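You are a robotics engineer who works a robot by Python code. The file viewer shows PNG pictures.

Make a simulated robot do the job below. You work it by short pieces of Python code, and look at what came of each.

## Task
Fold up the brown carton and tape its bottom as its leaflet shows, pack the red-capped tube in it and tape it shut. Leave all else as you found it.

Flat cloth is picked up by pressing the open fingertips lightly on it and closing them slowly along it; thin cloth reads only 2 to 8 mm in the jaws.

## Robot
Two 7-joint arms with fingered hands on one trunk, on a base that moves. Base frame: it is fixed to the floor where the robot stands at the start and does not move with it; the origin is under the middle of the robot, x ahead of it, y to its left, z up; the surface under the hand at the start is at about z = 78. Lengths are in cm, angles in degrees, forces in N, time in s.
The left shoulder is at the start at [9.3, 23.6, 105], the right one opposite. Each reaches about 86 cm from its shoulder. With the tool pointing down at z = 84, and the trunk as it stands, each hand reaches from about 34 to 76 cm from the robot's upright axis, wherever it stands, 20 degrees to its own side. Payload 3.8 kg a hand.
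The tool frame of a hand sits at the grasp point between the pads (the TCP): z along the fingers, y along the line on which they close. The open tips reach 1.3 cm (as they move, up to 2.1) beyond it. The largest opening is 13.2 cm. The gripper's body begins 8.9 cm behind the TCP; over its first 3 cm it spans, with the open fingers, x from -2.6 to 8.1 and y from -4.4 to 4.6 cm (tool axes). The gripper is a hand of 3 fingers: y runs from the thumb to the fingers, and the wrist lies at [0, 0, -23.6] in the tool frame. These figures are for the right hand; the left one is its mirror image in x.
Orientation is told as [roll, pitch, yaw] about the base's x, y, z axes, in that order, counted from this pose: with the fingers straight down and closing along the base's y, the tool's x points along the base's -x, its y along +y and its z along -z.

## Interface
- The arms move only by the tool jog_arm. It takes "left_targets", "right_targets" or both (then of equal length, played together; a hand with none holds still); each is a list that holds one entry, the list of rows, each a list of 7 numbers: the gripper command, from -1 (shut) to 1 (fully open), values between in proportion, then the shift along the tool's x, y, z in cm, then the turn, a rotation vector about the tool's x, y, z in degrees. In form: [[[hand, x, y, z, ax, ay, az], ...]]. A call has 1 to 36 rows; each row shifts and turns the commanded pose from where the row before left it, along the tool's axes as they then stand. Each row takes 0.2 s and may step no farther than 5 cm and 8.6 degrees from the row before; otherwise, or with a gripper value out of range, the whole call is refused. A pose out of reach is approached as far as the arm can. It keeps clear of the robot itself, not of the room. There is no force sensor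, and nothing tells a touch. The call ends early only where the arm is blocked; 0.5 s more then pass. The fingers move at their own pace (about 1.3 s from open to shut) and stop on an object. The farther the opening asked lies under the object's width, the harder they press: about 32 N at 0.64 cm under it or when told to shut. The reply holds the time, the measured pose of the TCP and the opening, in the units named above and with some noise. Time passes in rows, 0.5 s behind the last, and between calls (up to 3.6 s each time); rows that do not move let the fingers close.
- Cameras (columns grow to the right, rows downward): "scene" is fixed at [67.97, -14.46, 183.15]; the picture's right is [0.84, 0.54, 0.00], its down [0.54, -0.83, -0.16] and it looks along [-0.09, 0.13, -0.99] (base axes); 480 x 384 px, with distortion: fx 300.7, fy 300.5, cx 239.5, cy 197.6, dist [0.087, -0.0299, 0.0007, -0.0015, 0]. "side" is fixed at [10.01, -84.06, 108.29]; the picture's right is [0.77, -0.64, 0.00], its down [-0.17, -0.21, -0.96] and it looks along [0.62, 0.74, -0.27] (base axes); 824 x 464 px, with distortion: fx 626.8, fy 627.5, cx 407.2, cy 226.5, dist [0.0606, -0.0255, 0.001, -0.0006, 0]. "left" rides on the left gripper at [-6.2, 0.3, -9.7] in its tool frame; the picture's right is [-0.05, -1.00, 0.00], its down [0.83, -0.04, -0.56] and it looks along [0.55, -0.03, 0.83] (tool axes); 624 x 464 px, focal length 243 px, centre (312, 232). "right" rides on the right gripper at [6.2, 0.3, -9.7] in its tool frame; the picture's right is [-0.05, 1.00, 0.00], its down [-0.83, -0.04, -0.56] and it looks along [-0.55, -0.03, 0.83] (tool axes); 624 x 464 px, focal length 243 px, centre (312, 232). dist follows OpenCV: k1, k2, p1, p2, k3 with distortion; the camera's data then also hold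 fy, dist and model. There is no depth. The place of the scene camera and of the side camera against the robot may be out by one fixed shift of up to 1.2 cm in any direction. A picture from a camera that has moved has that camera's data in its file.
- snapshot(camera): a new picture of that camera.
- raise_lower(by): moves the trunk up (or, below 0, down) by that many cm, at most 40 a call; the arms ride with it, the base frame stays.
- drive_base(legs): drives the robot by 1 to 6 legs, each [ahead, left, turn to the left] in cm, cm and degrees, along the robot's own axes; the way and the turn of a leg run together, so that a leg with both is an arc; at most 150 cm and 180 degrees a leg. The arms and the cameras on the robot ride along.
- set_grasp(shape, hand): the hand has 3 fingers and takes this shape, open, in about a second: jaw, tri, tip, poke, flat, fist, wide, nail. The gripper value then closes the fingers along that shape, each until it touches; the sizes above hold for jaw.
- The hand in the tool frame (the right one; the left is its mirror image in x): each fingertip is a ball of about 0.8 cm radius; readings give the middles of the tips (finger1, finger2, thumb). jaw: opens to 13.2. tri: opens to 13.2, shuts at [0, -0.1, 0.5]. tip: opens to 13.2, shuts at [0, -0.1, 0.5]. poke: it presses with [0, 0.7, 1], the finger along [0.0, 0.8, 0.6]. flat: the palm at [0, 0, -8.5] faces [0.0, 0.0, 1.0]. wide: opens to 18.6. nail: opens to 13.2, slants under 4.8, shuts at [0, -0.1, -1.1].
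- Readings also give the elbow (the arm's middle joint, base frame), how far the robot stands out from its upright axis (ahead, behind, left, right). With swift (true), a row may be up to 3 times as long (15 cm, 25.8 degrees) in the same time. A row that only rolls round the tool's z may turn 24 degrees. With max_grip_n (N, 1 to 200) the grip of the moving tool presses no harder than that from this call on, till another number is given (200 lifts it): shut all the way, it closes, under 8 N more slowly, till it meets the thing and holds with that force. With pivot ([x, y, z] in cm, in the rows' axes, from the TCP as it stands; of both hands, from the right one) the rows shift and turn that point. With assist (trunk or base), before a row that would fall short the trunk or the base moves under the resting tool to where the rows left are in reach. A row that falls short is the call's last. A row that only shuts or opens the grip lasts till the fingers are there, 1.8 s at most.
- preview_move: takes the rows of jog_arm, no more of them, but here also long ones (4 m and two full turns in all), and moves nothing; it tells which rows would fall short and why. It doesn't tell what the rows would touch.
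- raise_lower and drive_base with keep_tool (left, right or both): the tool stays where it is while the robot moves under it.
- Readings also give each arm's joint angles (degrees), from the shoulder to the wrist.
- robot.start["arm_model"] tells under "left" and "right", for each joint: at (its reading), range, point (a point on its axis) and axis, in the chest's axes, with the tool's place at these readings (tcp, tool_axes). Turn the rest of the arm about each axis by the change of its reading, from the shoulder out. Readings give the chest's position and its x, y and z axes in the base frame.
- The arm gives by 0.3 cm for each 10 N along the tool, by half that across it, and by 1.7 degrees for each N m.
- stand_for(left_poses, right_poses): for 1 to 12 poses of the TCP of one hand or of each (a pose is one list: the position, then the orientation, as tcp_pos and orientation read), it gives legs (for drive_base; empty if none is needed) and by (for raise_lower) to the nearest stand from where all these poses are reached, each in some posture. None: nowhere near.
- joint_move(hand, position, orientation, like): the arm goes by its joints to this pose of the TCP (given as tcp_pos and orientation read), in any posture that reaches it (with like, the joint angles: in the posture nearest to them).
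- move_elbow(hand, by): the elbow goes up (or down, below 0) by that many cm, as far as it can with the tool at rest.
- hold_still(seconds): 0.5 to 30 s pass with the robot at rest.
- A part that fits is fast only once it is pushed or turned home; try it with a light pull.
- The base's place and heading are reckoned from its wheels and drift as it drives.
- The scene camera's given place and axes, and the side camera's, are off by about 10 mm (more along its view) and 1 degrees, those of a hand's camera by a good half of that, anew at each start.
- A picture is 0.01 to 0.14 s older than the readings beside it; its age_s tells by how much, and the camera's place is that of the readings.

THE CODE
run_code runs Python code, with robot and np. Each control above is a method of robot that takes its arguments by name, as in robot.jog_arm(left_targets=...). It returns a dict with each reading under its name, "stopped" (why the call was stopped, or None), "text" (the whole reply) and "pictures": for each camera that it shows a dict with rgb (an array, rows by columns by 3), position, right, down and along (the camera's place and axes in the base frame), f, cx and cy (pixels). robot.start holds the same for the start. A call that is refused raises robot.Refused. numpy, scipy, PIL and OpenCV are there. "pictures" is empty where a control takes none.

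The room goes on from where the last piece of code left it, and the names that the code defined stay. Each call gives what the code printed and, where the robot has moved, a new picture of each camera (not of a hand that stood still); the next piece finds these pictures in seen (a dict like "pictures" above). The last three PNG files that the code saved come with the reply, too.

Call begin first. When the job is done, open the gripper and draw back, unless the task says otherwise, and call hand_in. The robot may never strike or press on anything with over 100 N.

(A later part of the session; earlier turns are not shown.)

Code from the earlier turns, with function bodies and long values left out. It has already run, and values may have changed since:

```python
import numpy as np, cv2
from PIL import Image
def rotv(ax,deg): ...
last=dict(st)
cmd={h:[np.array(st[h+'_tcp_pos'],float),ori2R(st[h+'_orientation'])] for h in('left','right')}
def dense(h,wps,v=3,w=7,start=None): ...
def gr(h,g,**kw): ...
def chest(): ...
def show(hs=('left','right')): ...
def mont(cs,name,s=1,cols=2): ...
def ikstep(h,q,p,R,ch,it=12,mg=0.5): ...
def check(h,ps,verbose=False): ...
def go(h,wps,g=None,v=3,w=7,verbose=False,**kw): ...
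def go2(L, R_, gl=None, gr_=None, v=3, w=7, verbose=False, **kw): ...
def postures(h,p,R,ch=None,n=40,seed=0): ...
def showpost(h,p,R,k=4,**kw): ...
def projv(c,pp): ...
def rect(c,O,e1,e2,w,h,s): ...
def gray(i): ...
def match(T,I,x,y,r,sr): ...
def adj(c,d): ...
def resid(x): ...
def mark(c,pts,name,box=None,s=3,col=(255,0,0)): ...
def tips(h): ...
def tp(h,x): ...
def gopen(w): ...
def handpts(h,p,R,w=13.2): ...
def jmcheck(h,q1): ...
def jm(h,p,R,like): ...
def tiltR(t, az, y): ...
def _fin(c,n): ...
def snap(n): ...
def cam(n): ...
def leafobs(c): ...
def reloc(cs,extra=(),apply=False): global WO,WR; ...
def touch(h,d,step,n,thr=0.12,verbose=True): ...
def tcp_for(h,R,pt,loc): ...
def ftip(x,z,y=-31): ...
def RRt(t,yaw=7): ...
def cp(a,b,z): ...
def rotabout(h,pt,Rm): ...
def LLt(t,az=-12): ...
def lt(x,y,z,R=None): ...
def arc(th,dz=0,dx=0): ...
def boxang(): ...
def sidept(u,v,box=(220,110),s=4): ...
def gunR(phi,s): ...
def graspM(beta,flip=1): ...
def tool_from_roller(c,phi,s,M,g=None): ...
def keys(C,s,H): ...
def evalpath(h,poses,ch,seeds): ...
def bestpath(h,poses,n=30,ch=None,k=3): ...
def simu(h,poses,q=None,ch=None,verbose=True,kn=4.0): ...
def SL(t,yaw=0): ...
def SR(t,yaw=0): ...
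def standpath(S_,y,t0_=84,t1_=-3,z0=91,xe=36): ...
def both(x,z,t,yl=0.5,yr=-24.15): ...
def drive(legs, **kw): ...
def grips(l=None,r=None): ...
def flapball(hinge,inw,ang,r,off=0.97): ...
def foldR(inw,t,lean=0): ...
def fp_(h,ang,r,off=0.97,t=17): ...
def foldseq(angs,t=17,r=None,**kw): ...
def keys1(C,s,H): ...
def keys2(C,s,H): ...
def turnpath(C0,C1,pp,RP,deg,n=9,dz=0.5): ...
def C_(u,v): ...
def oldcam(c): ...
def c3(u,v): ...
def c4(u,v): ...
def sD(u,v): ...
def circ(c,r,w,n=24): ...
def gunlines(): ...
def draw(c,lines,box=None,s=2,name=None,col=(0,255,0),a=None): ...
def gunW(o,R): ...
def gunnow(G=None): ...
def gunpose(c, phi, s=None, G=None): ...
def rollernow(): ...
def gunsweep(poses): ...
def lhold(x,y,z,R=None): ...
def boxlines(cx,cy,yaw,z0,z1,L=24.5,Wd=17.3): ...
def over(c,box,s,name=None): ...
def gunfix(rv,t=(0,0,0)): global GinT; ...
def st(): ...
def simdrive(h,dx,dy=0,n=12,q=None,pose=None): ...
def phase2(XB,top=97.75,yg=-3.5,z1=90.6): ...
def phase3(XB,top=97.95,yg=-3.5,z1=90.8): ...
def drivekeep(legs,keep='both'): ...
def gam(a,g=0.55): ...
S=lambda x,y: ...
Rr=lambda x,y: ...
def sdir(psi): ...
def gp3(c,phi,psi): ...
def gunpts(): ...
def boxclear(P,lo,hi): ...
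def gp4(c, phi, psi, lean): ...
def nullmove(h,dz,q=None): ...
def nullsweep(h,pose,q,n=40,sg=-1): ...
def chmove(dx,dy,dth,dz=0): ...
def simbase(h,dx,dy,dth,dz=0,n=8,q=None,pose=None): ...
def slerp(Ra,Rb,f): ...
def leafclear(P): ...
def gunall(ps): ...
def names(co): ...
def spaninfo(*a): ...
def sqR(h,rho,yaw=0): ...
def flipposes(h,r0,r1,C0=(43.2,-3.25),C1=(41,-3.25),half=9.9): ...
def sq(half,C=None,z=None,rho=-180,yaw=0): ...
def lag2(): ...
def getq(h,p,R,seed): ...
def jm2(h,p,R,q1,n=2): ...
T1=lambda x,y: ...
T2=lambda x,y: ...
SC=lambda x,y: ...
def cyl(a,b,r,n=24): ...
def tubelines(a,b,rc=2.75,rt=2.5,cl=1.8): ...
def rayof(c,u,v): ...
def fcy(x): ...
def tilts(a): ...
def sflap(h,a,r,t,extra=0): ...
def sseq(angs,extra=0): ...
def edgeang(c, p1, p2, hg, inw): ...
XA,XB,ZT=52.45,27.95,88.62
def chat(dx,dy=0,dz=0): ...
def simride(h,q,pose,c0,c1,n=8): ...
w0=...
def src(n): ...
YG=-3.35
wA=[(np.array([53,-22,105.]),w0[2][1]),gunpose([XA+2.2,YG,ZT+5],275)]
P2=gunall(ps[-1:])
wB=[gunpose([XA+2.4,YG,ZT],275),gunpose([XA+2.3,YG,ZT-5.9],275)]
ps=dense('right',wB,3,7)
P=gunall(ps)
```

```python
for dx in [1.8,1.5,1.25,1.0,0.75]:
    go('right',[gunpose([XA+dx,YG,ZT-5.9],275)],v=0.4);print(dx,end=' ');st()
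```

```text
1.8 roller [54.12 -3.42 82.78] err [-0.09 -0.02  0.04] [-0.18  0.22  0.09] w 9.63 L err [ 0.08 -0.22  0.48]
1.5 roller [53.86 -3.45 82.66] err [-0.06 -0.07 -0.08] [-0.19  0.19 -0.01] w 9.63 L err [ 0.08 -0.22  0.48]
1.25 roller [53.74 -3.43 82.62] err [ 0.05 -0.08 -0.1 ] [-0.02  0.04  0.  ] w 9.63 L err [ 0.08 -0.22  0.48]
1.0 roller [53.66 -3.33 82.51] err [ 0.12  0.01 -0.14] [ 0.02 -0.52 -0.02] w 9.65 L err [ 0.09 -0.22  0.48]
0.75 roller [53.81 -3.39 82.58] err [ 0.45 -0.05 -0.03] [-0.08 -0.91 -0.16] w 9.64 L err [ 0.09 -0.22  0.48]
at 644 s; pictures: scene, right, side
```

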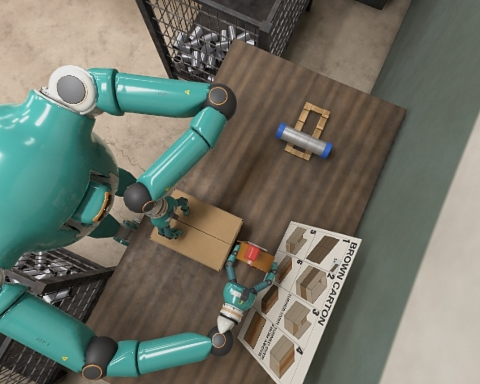

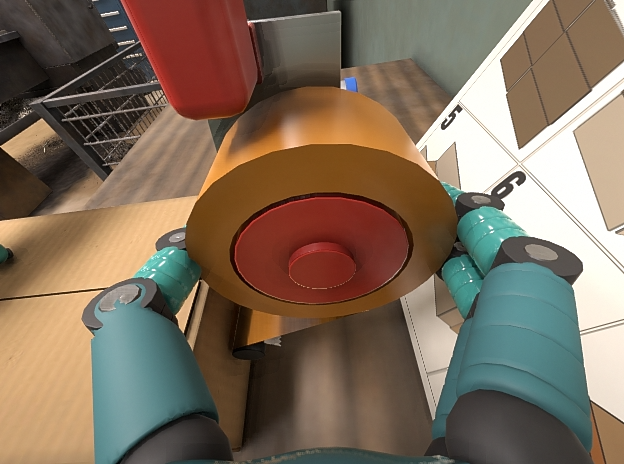

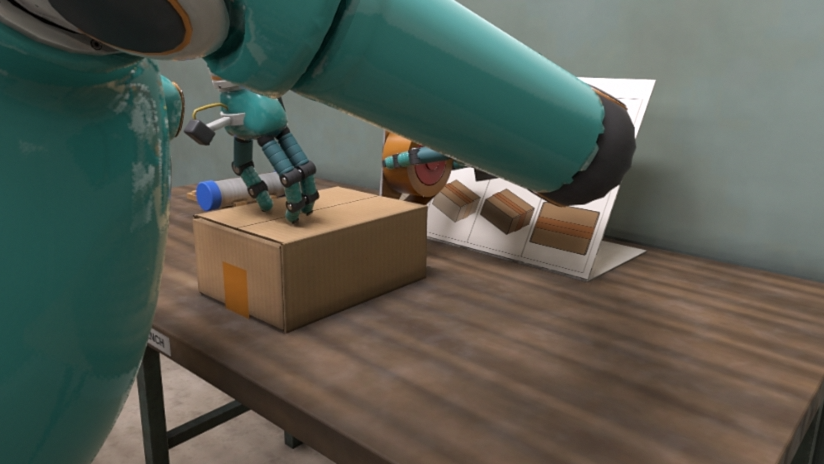

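```python
go('right',[gunpose([XA+0.55,YG,ZT-5.8],275)],v=0.4);st()
go('right',[gunpose([XA+0.55,YG,ZT-3.5],275)],v=0.6);st()
go('right',[gunpose([XA+0.55,YG,ZT-1.2],275)],v=0.6);st()
c_right=snap('right');c_side=snap('side')
mark(c_right,[],'a.png',(120,230,400,464),3.5);Image.fromarray(gam(np.array(Image.open('a.png')))).save('a.png');over(c_side,(170,100,520,350),3,'b.png')
```

```text
roller [53.59 -3.38 82.53] err [ 0.35 -0.06 -0.13] [ 0.02 -1.34 -0.2 ] w 9.64 L err [ 0.09 -0.22  0.48]
roller [53.5  -3.45 84.89] err [ 0.24 -0.11 -0.05] [-0.12 -1.49 -0.27] w 9.64 L err [ 0.09 -0.22  0.48]
roller [53.64 -3.34 87.13] err [ 0.4   0.02 -0.12] [-0.09 -1.38 -0.09] w 9.64 L err [ 0.08 -0.22  0.48]
at 647 s; pictures: scene, right, side, a.png, b.png
```

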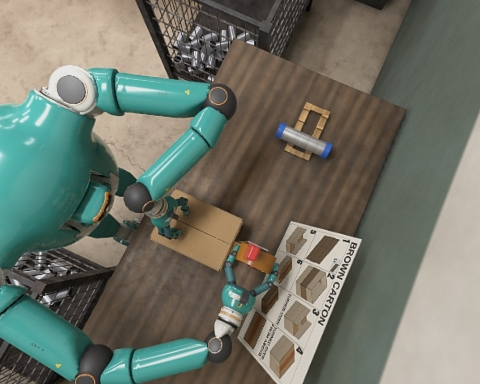

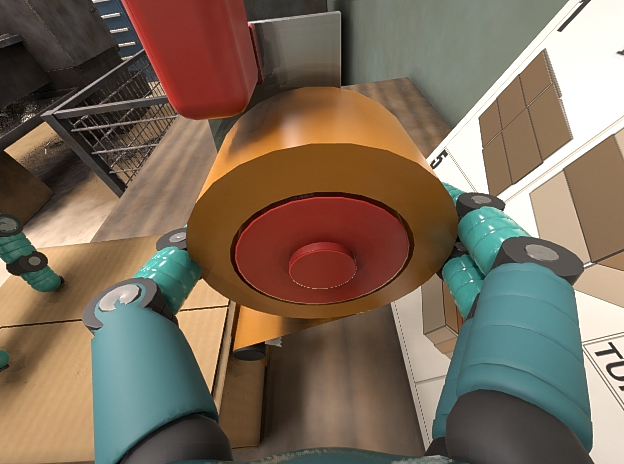

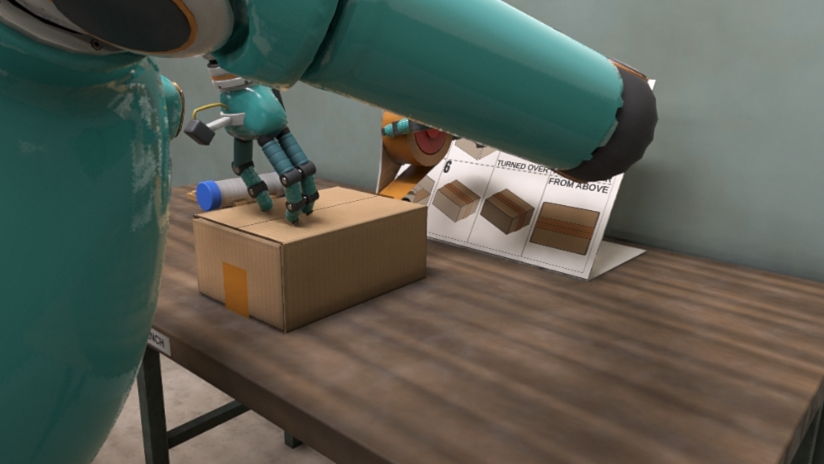

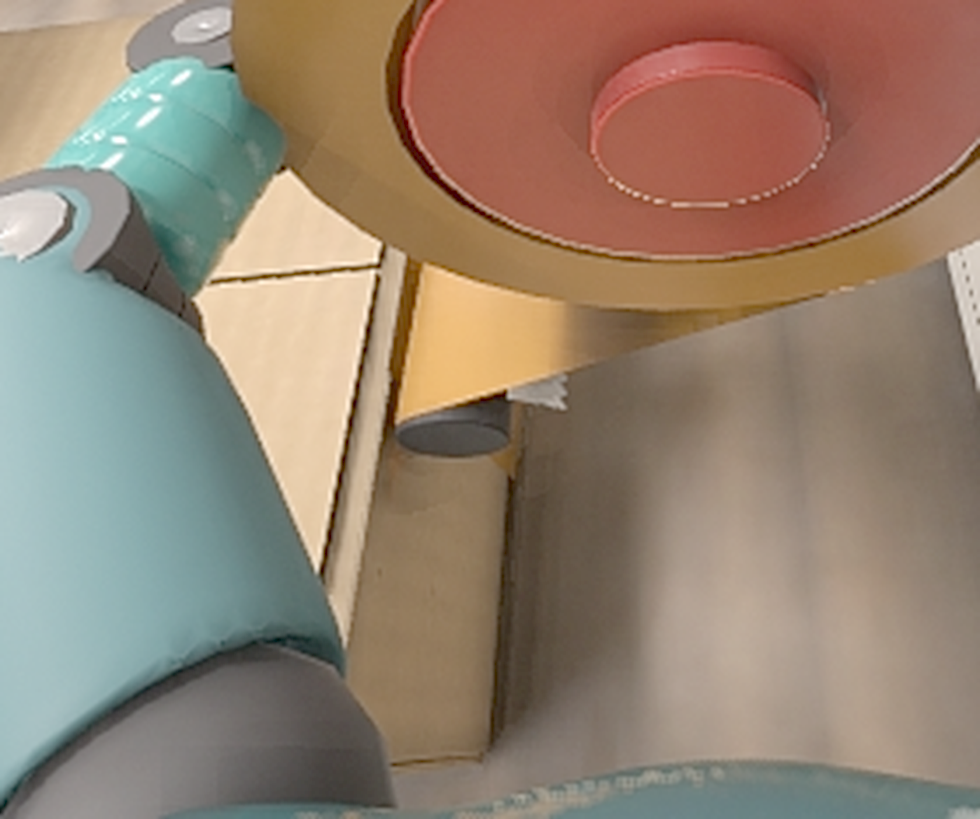

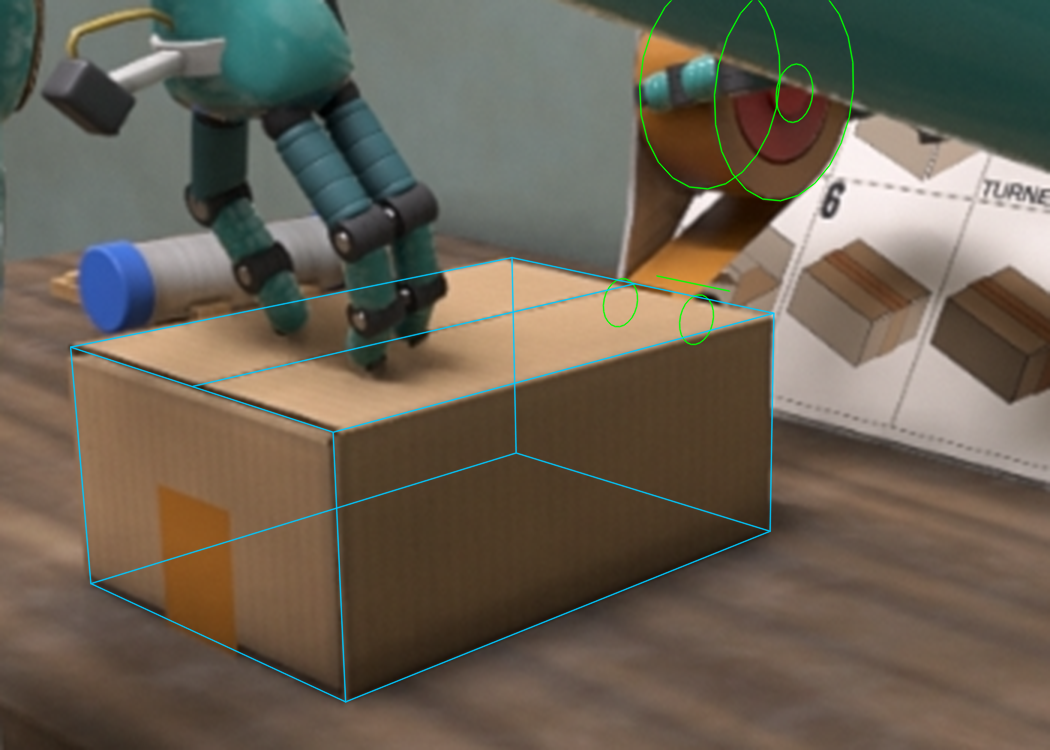

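```python
for (x,z,ph) in [(XA+0.5,ZT-0.4,275),(XA+0.25,ZT+0.2,274),(XA-0.25,ZT+0.65,273),(XA-1,ZT+0.8,272)]:
    go('right',[gunpose([x,YG,z],ph)],v=0.3);st()
go('right',[gunpose([XA-3,YG,ZT+0.85],271)],v=0.6);st()
c_right=snap('right');c_side=snap('side');c_left=snap('left')
mark(c_right,[],'a.png',(120,230,400,464),3.5);Image.fromarray(gam(np.array(Image.open('a.png')))).save('a.png');over(c_side,(170,100,520,350),3,'b.png');over(c_left,(180,230,420,464),3,'c.png')
```

```text
roller [53.48 -3.41 87.95] err [ 0.27 -0.07 -0.09] [-0.12 -1.49 -0.27] w 9.64 L err [ 0.08 -0.22  0.48]
roller [52.94 -3.25 88.97] err [0.13 0.01 0.23] [ 0.26 -0.63 -0.37] w 9.63 L err [ 0.08 -0.22  0.48]
roller [52.52 -3.18 89.46] err [0.25 0.11 0.24] [ 0.22 -0.42 -0.15] w 9.63 L err [ 0.08 -0.22  0.48]
roller [51.41 -3.41 89.61] err [ 0.1  -0.06  0.09] [-0.04  0.83 -0.08] w 9.62 L err [ 0.07 -0.22  0.48]
roller [49.26 -3.4  89.57] err [-0.04 -0.08  0.  ] [ 0.02  0.88 -0.25] w 9.62 L err [ 0.07 -0.22  0.48]
at 652 s; pictures: scene, right, side, a.png, b.png, c.png
```

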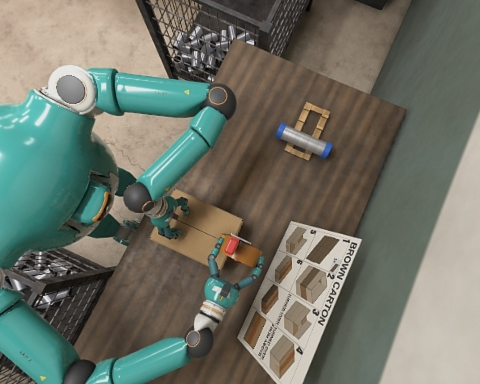

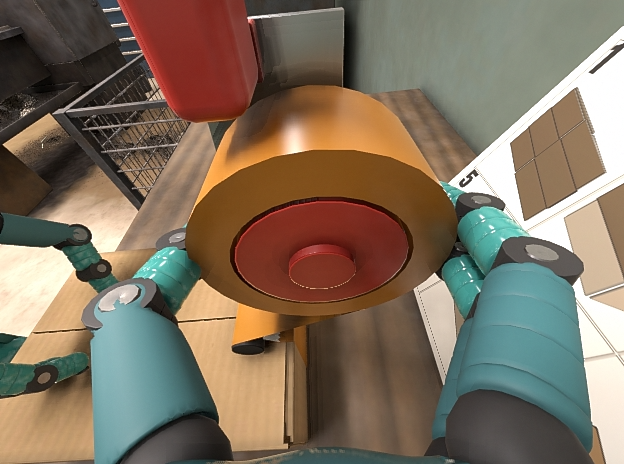

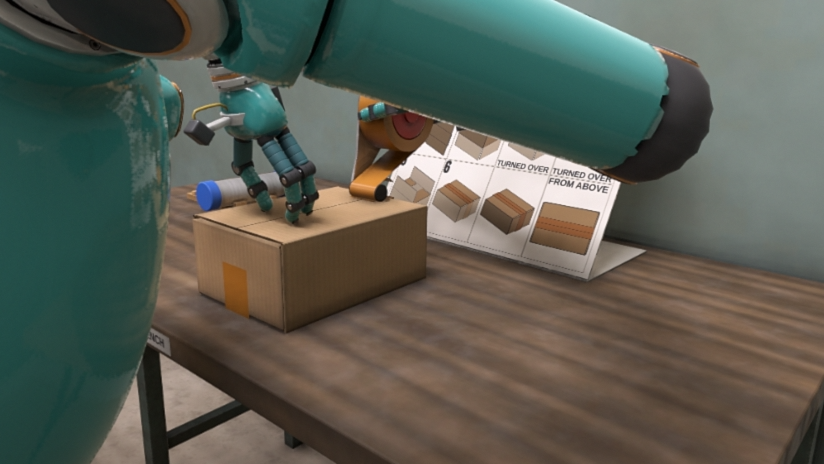

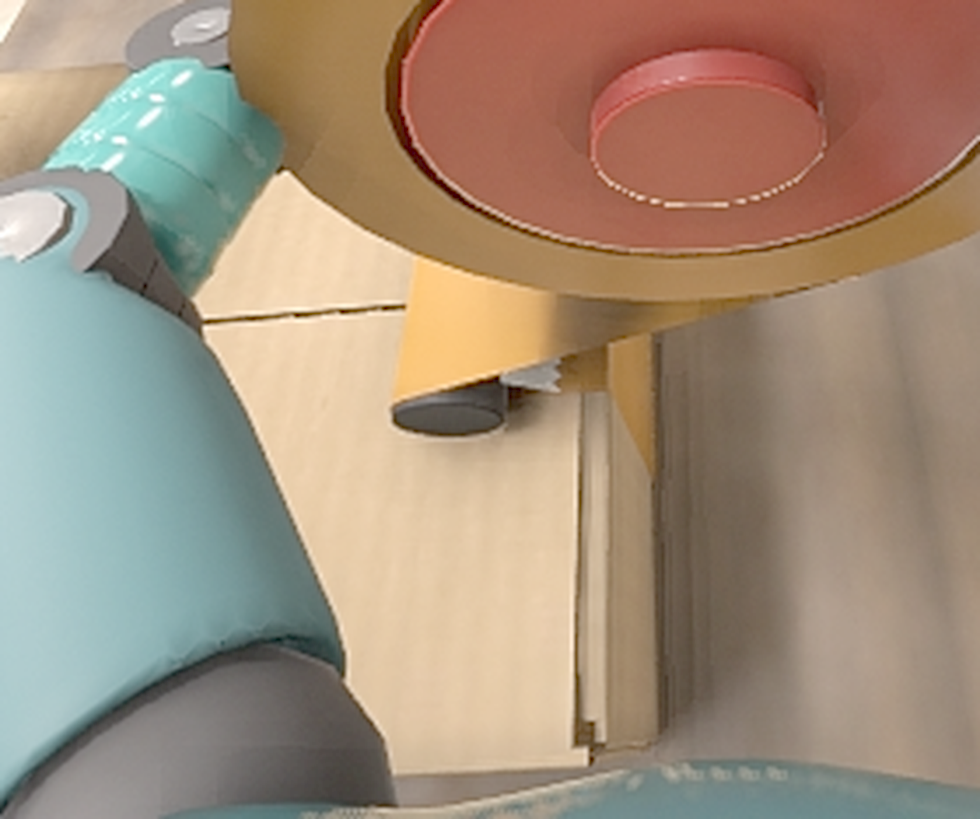

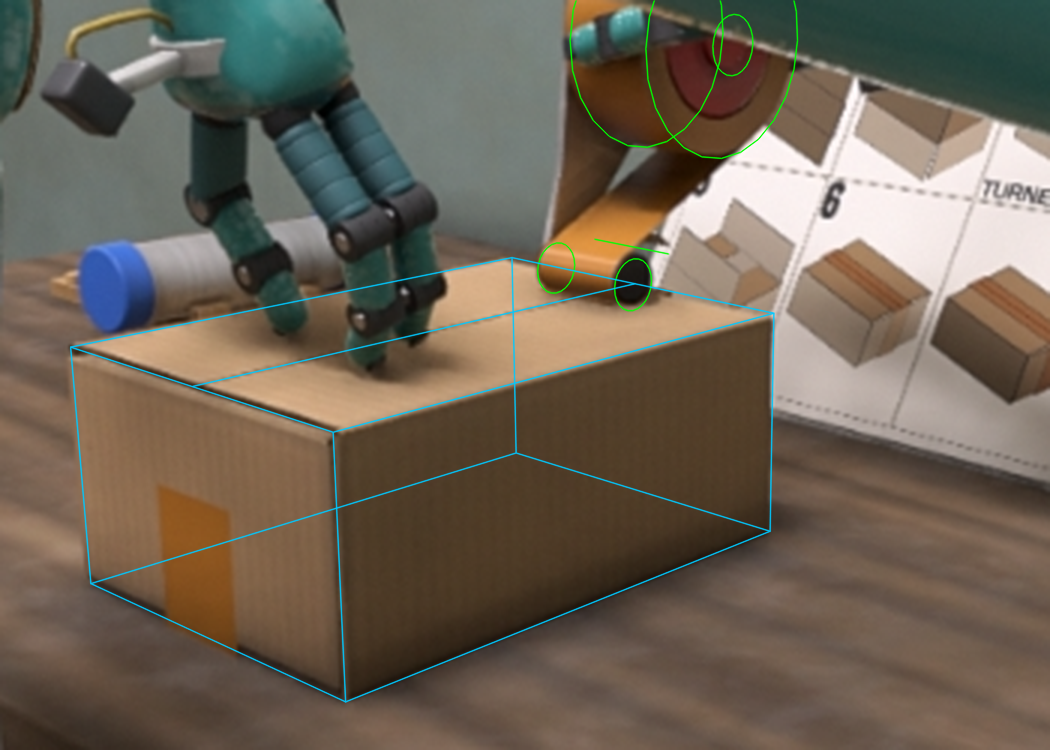

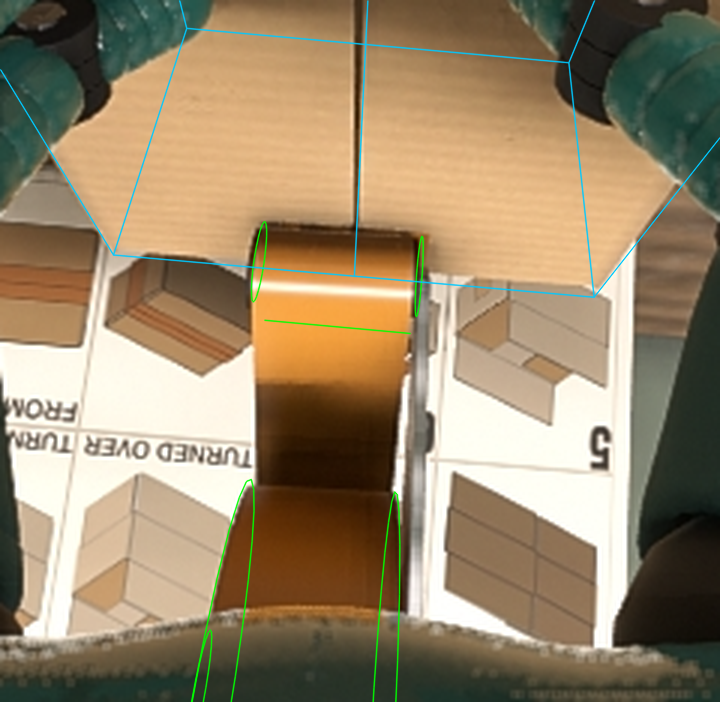

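```python
go('right',[gunpose([XA-3.2,YG,ZT+0.6],271)],v=0.3);st()
YG=-3.1
go('right',[gunpose([XA-6.3,-3.2,ZT+0.6],270)],v=0.6);st()
go('right',[gunpose([XA-9.5,YG,ZT+0.6],269)],v=0.6);st()
c_right=snap('right');c_side=snap('side');c_left=snap('left');c_scene=snap('scene')
over(c_scene,(130,160,300,310),5,'a.png');over(c_side,(170,60,520,350),3,'b.png');over(c_left,(180,150,420,464),3,'c.png')
```

```text
roller [49.15 -3.47 89.65] err [ 0.03 -0.15  0.35] [ 0.    0.74 -0.23] w 9.62 L err [ 0.07 -0.22  0.48]
roller [45.93 -3.2  89.49] err [-0.03 -0.04  0.15] [0.24 1.02 0.08] w 9.62 L err [ 0.07 -0.22  0.48]
roller [42.9  -2.95 89.61] err [0.08 0.06 0.31] [ 0.3   0.72 -0.34] w 9.62 L err [ 0.07 -0.22  0.48]
at 656 s; pictures: scene, right, side, a.png, b.png, c.png
```

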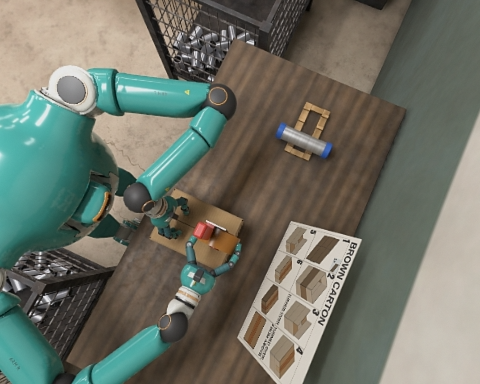

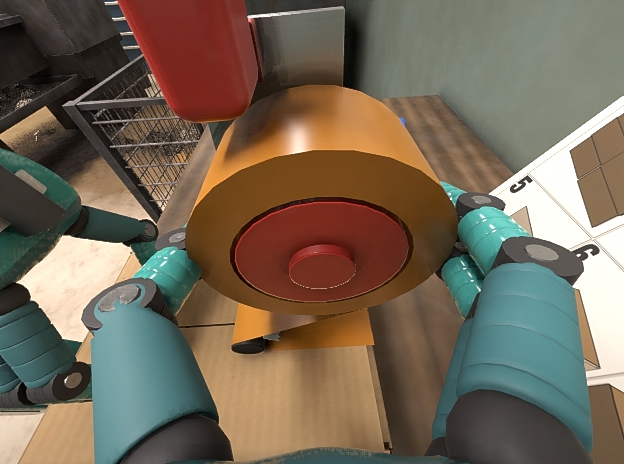

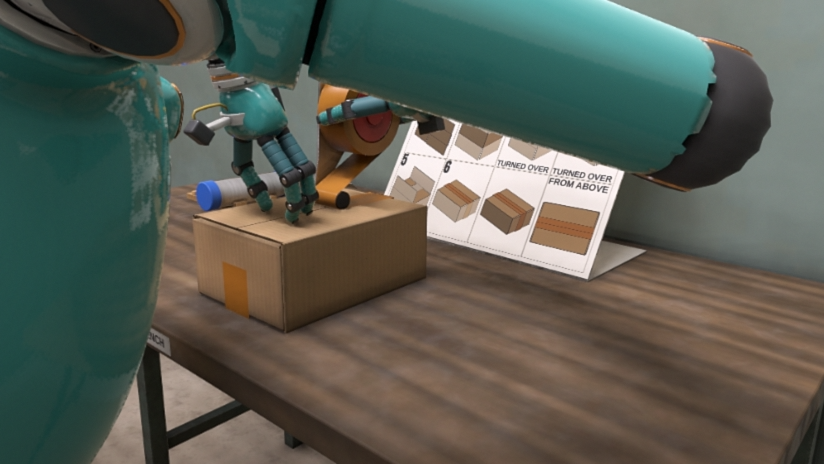

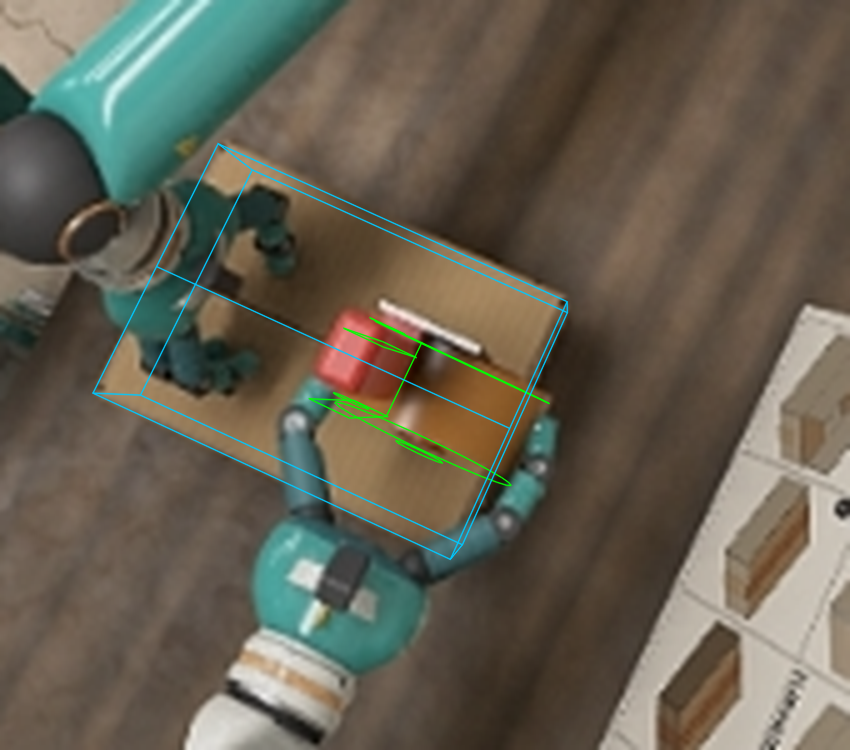

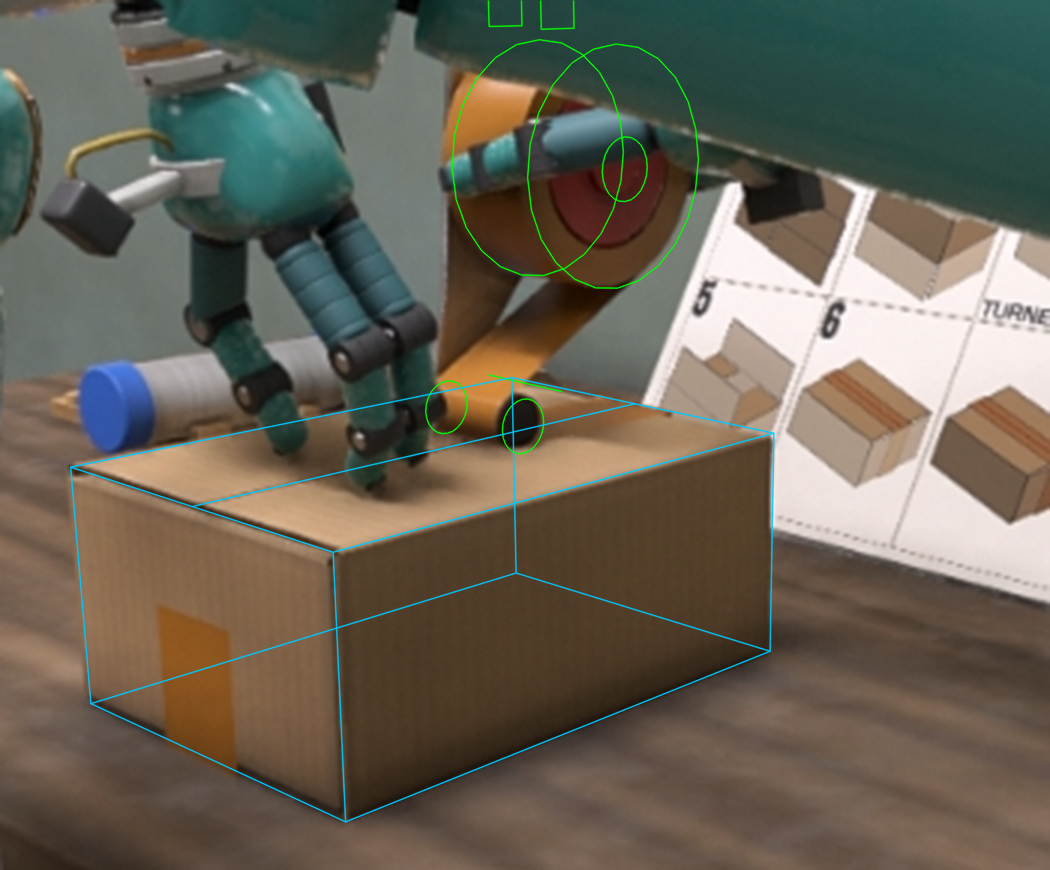

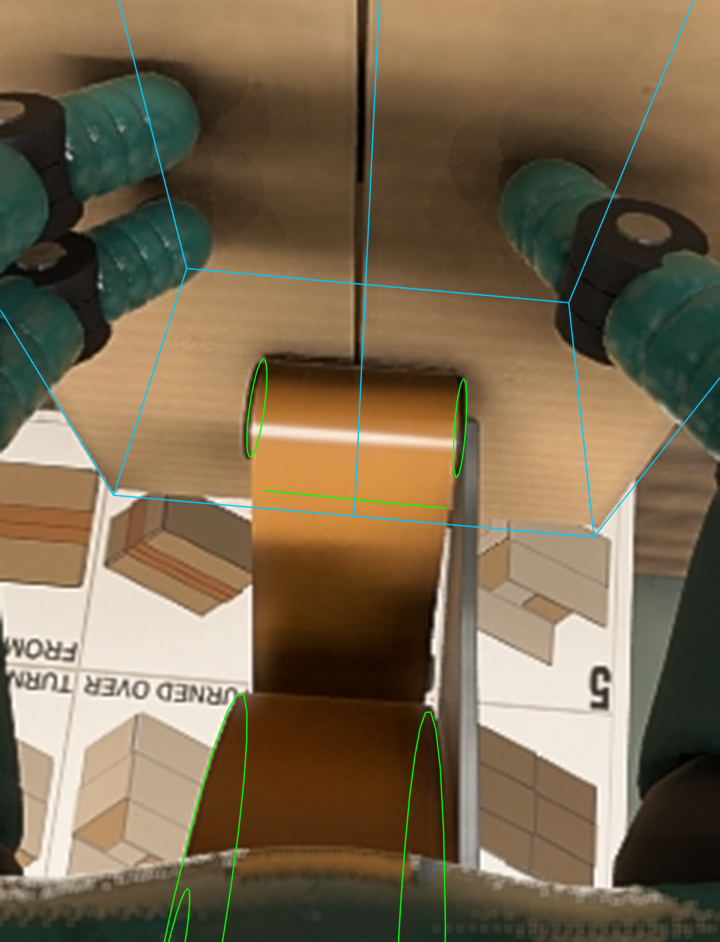

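```python
RL2=rotv([1,0,0],-28)@SL(10)
p,R=cmd['left']
go('left',[(p+[0,0,1.5],R)],v=0.5)
go('left',[(p+[-1,0,4.5],R),(np.array([34.3,8,95.5]),RL2)],v=2,verbose=True)
gr('left',-1)
st();show()
c_side=snap('side');over(c_side,(170,60,520,350),3,'b.png')
def phase3(XB,ZT,yg):
    return [gunpose([XB+3.5,yg,ZT+0.65],232),gunpose([XB+1.3,yg,ZT+0.65],220),gunpose([XB+0.6,yg,ZT+0.65],218),gunpose([XB-0.05,yg,ZT+0.45],216),gunpose([XB-0.5,yg,ZT-0.1],214),gunpose([XB-0.65,yg,ZT-0.8],213),gunpose([XB-0.65,yg,ZT-5.6],213),gunpose([XB-0.9,yg,ZT-5.5],228),gunpose([XB-1.0,yg,ZT-5.4],239)]
ch=chest()
for dx in (-14,-16):
  for dx2 in (-12,-14):
    c1=(ch[0]+[dx,0,0],ch[1]);c2=(ch[0]+[dx+dx2,0,0],ch[1])
    o=simride('right',last['right_joint angles'],cmd['right'],ch,c1)
    w1=[gunpose([XB+7.4,YG,ZT+0.65],250)]
    o=simu('right',dense('right',w1,1,4),q=o['q'],ch=c1)
    o=simride('right',o['q'],w1[-1],c1,c2)
    sv=cmd['right'];cmd['right']=list(w1[-1]);ps=dense('right',phase3(XB,ZT,YG),1,4);cmd['right']=sv
    o=simu('right',ps,q=o['q'],ch=c2);P=gunall(ps);print(dx,dx2,'gun min',P.min(0),'chest front',c2[0][0]+22,'step',np.abs(np.diff(o['Q'],axis=0)).max().round(1),'elbow range',o['el'].min(0),o['el'].max(0))
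```

```text
sim left maxerr 0.02 min elbow z 106 min wrist z 115 end elbow [ 16.  44. 107.] qend [ 45.  75. -12. 141.  93. -79. -20.] margins [ 70.  71.  79.   0.  71.  19. 152.]
roller [42.88 -2.96 89.61] err [0.09 0.08 0.29] [ 0.3   0.91 -0.06] w 9.62 L err [-0.06 -0.06  0.08]
left [34.24  7.94 95.58] ori [  28.3    8.9 -175.4] w 0.0 err [-0.06 -0.06  0.08] 0.1 J [43, 66, -6, 141, 91, -88, -20] elb [ 17.  42. 102.]
right [ 48.98  -3.23 100.03] ori [ -0.   74.1 -90.2] w 9.62 err [0.09 0.08 0.29] 1.0 J [73, 53, -52, 102, 126, -35, 35] elb [ 33. -51. 104.]
t 661.5 stopped None base [13.5, -27.37, 8.3] chest [  1.58  -9.76 113.58]
sim right maxerr 0.00 min elbow z 104 min wrist z 106 end elbow [ 18. -51. 104.] qend [ 73.  53. -50. 102. 119. -32.  22.] margins [ 88.  61.  97.  42.  32.  60. 150.]
sim right maxerr 0.02 min elbow z 97 min wrist z 97 end elbow [  5. -50. 100.] qend [ 66.  48. -49.  97. 117. -30.   4.] margins [ 90.  62.  94.  29.  38.  66. 161.]
-14 -12 gun min [ 4.39 -5.8  81.73] chest front -2.4168659621248487 step 4.2 elbow range [  1.44 -52.94  97.06] [  9.87 -43.29 103.87]
sim right maxerr 0.00 min elbow z 104 min wrist z 106 end elbow [ 18. -51. 104.] qend [ 73.  53. -50. 102. 119. -32.  22.] margins [ 88.  61.  97.  42.  32.  60. 150.]
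sim right maxerr 0.02 min elbow z 96 min wrist z 97 end elbow [  4. -48.  99.] qend [ 67.  46. -47.  92. 119. -34.   1.] margins [ 88.  60.  98.  34.  37.  63. 156.]
-14 -14 gun min [ 4.39 -5.8  81.73] chest front -4.416865962124849 step 4.7 elbow range [ -0.32 -51.9   96.18] [  8.6  -41.46 104.38]
sim right maxerr 0.00 min elbow z 104 min wrist z 106 end elbow [ 17. -49. 104.] qend [ 74.  51. -49.  97. 121. -35.  19.] margins [ 85.  58.  98.  47.  31.  56. 153.]
sim right maxerr 0.02 min elbow z 96 min wrist z 97 end elbow [  4. -48. 100.] qend [ 67.  46. -47.  92. 119. -34.   1.] margins [ 88.  60.  98.  34.  37.  63. 156.]
-16 -12 gun min [ 4.39 -5.8  81.73] chest front -4.416865962124849 step 4.7 elbow range [ -0.3  -51.92  96.23] [  8.61 -41.47 104.41]
sim right maxerr 0.00 min elbow z 104 min wrist z 106 end elbow [ 17. -49. 104.] qend [ 74.  51. -49.  97. 121. -35.  19.] margins [ 85.  58.  98.  47.  31.  56. 153.]
sim right maxerr 0.02 min elbow z 96 min wrist z 97 end elbow [  2. -47.  99.] qend [ 68.  43. -46.  87. 121. -37.  -2.] margins [ 85.  56. 101.  38.  35.  59. 152.]
-16 -14 gun min [ 4.39 -5.8  81.73] chest front -6.416865962124849 step 5.5 elbow range [ -1.83 -50.83  95.72] [  7.35 -39.33 105.2 ]
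at 661 s; pictures: scene, left, side, b.png
```

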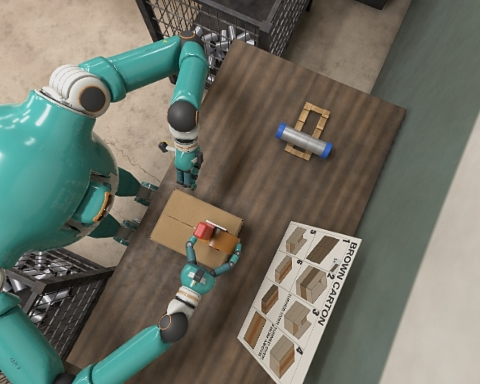

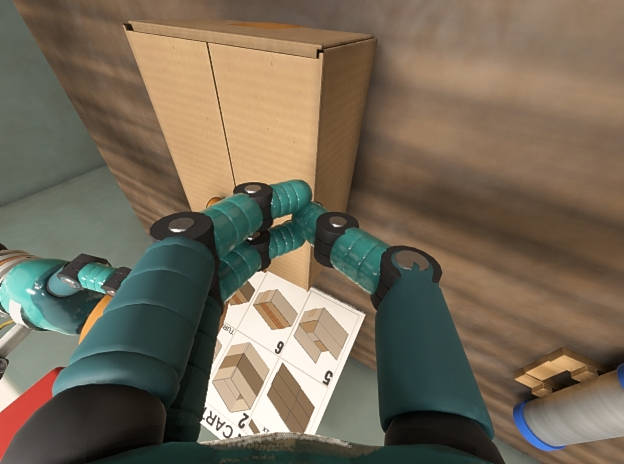

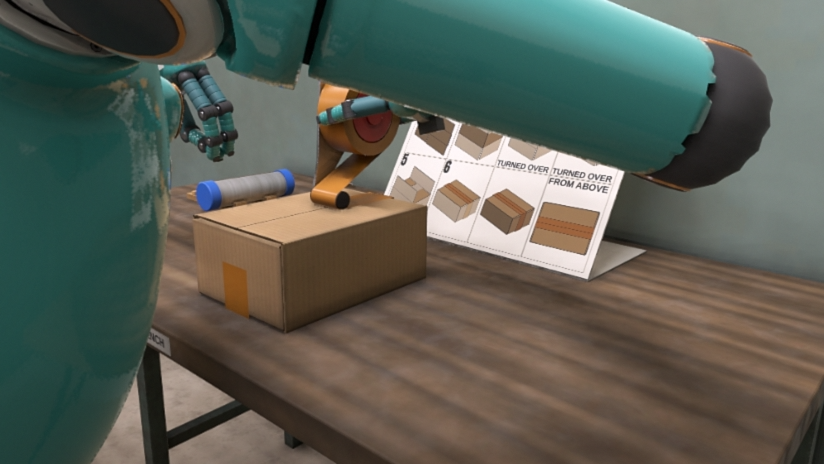

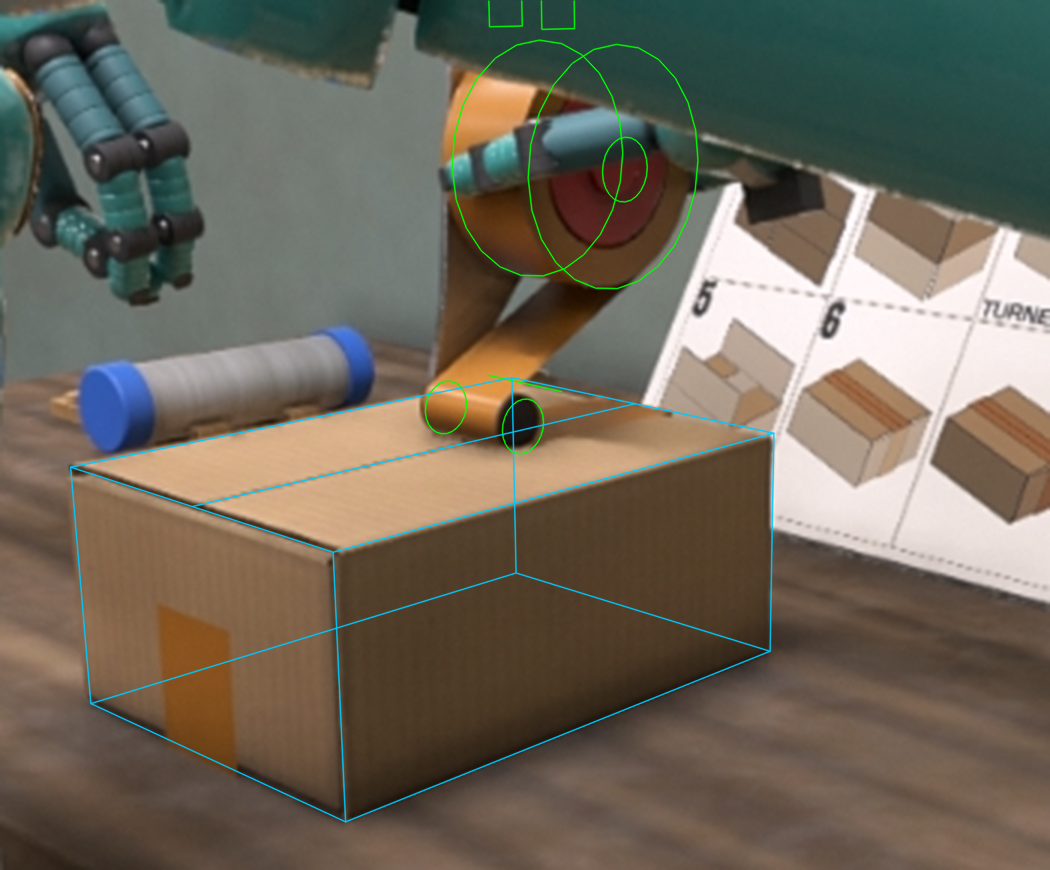

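```python
old=drivekeep([[-14,0,0]])
show();print(rollernow())
cs={n:snap(n) for n in ['scene','left','right','side']}
reloc([cs['left'],cs['right']])
over(cs['side'],(170,60,520,350),3,'b.png')
over(cs['right'],(130,100,480,464),2.5,'c.png')
```

```text
left moved [-0.09  0.04 -0.15] vs old cmd [-0.15 -0.02 -0.07]
right moved [-0.19  0.02 -0.01] vs old cmd [-0.1   0.1   0.28]
left [34.15  7.98 95.43] ori [  28.3    8.9 -175.4] w 0.0 err [0. 0. 0.] 0.0 J [60, 58, -19, 112, 86, -90, -36] elb [ 11.  37. 103.]
right [ 48.79  -3.21 100.02] ori [ -1.   74.  -91.2] w 9.57 err [0. 0. 0.] 0.0 J [84, 36, -48, 58, 134, -58, 17] elb [ 23. -41. 105.]
t 665.0 stopped None base [-0.75, -28.7, 8.1] chest [-12.44 -10.24 113.74]
[42.64 -2.95 89.63]
reloc n 30 dx,dy,dyaw,dz [0.05 0.14 0.13 0.36] res 0.43
at 665 s; pictures: scene, side, b.png, c.png
```

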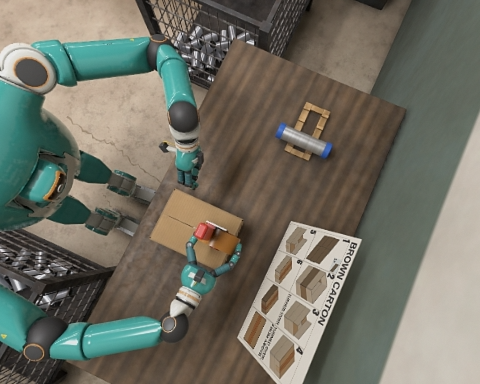

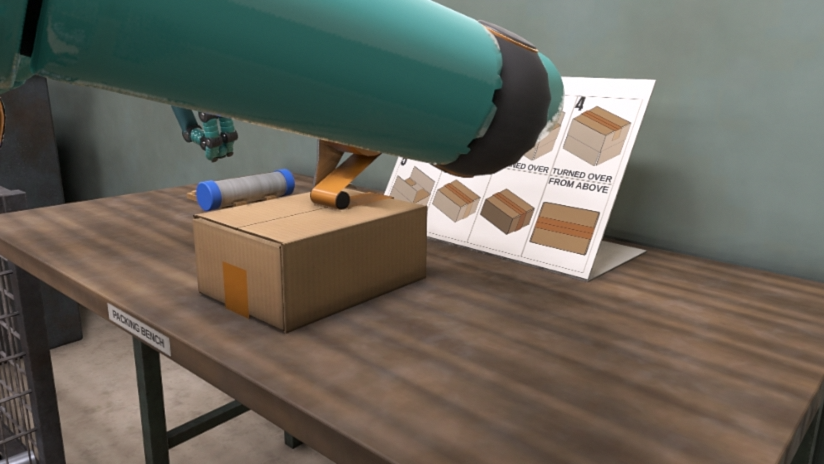

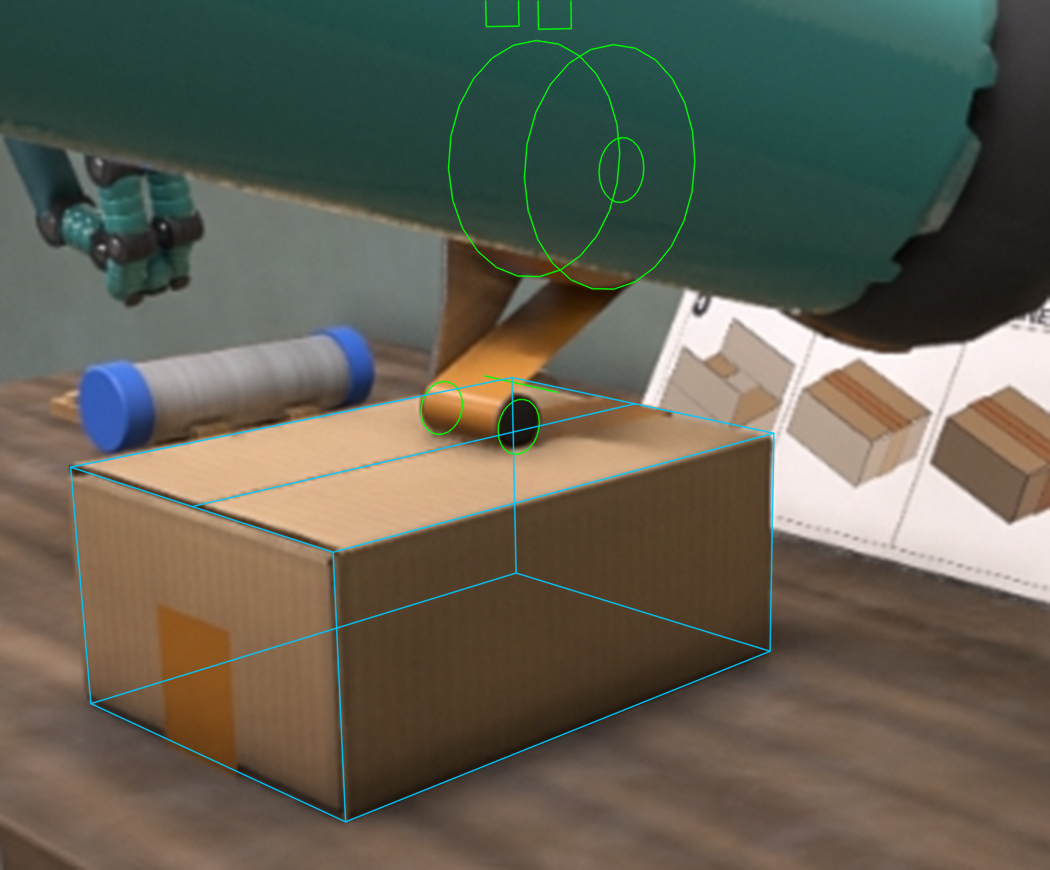

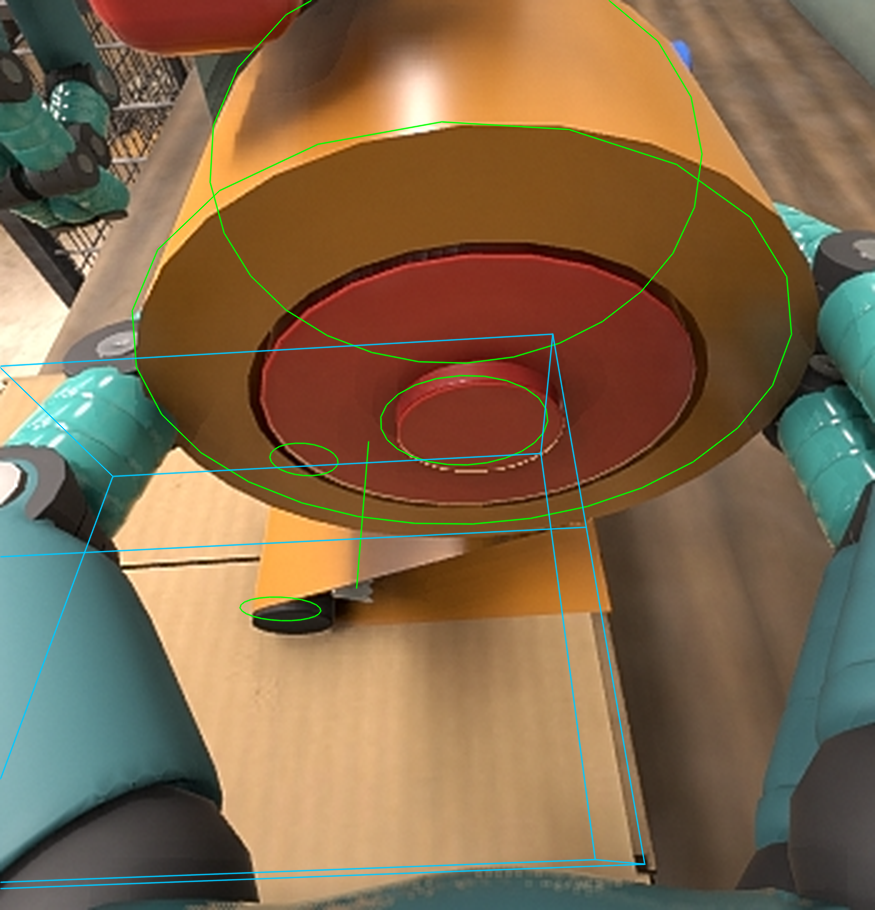

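```python
F=np.array(last['left_fingertips']);dz=(F@RL2.T)[:,2];print(dz)
zc=ZT+0.85-dz.min()
go('left',[(np.array([40.3,3.85,zc+2.5]),RL2),(np.array([40.3,3.65,zc+0.5]),RL2)],v=2,verbose=True)
st()
for d in (0,-0.35,-0.65):
    go('left',[(np.array([40.3,3.65,zc+d]),RL2)],v=0.5);st()
print(tips('left'))
go('right',[gunpose([42.4,YG,ZT+0.6],268.5)],v=0.3);st()
cs={n:snap(n) for n in ['scene','left','right','side']}
over(cs['side'],(170,60,520,350),3,'b.png')
over(cs['scene'],(120,130,300,300),5,'c.png')
```

```text
[-0.43  0.01  0.15]
sim left maxerr 0.01 min elbow z 101 min wrist z 111 end elbow [ 14.  32. 101.] qend [ 65.  48. -28.  97.  77. -86. -42.] margins [103.  71. 119.  35.  80.  25. 130.]
roller [42.67 -3.05 89.56] err [ 0.06 -0.16 -0.08] [ 0.2   0.16 -0.22] w 9.57 L err [0.07 0.16 0.12]
roller [42.67 -3.05 89.55] err [ 0.06 -0.16 -0.09] [ 0.2   0.16 -0.22] w 9.57 L err [-0.05  0.1   0.1 ]
roller [42.66 -3.09 89.56] err [ 0.04 -0.16 -0.08] [ 0.1   0.13 -0.02] w 9.57 L err [-0.13  0.1   0.43]
roller [42.6  -2.91 89.69] err [-0.01  0.02  0.05] [ 0.1   0.13 -0.02] w 9.57 L err [-0.18  0.06  0.5 ]
[[39.    3.73 89.32]
 [41.37  3.74 89.77]
 [40.13  3.52 89.9 ]]
roller [42.37 -2.96 89.51] err [0.07 0.03 0.23] [ 0.52  0.55 -0.14] w 9.57 L err [-0.18  0.06  0.5 ]
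at 669 s; pictures: scene, right, left, side, b.png, c.png
```

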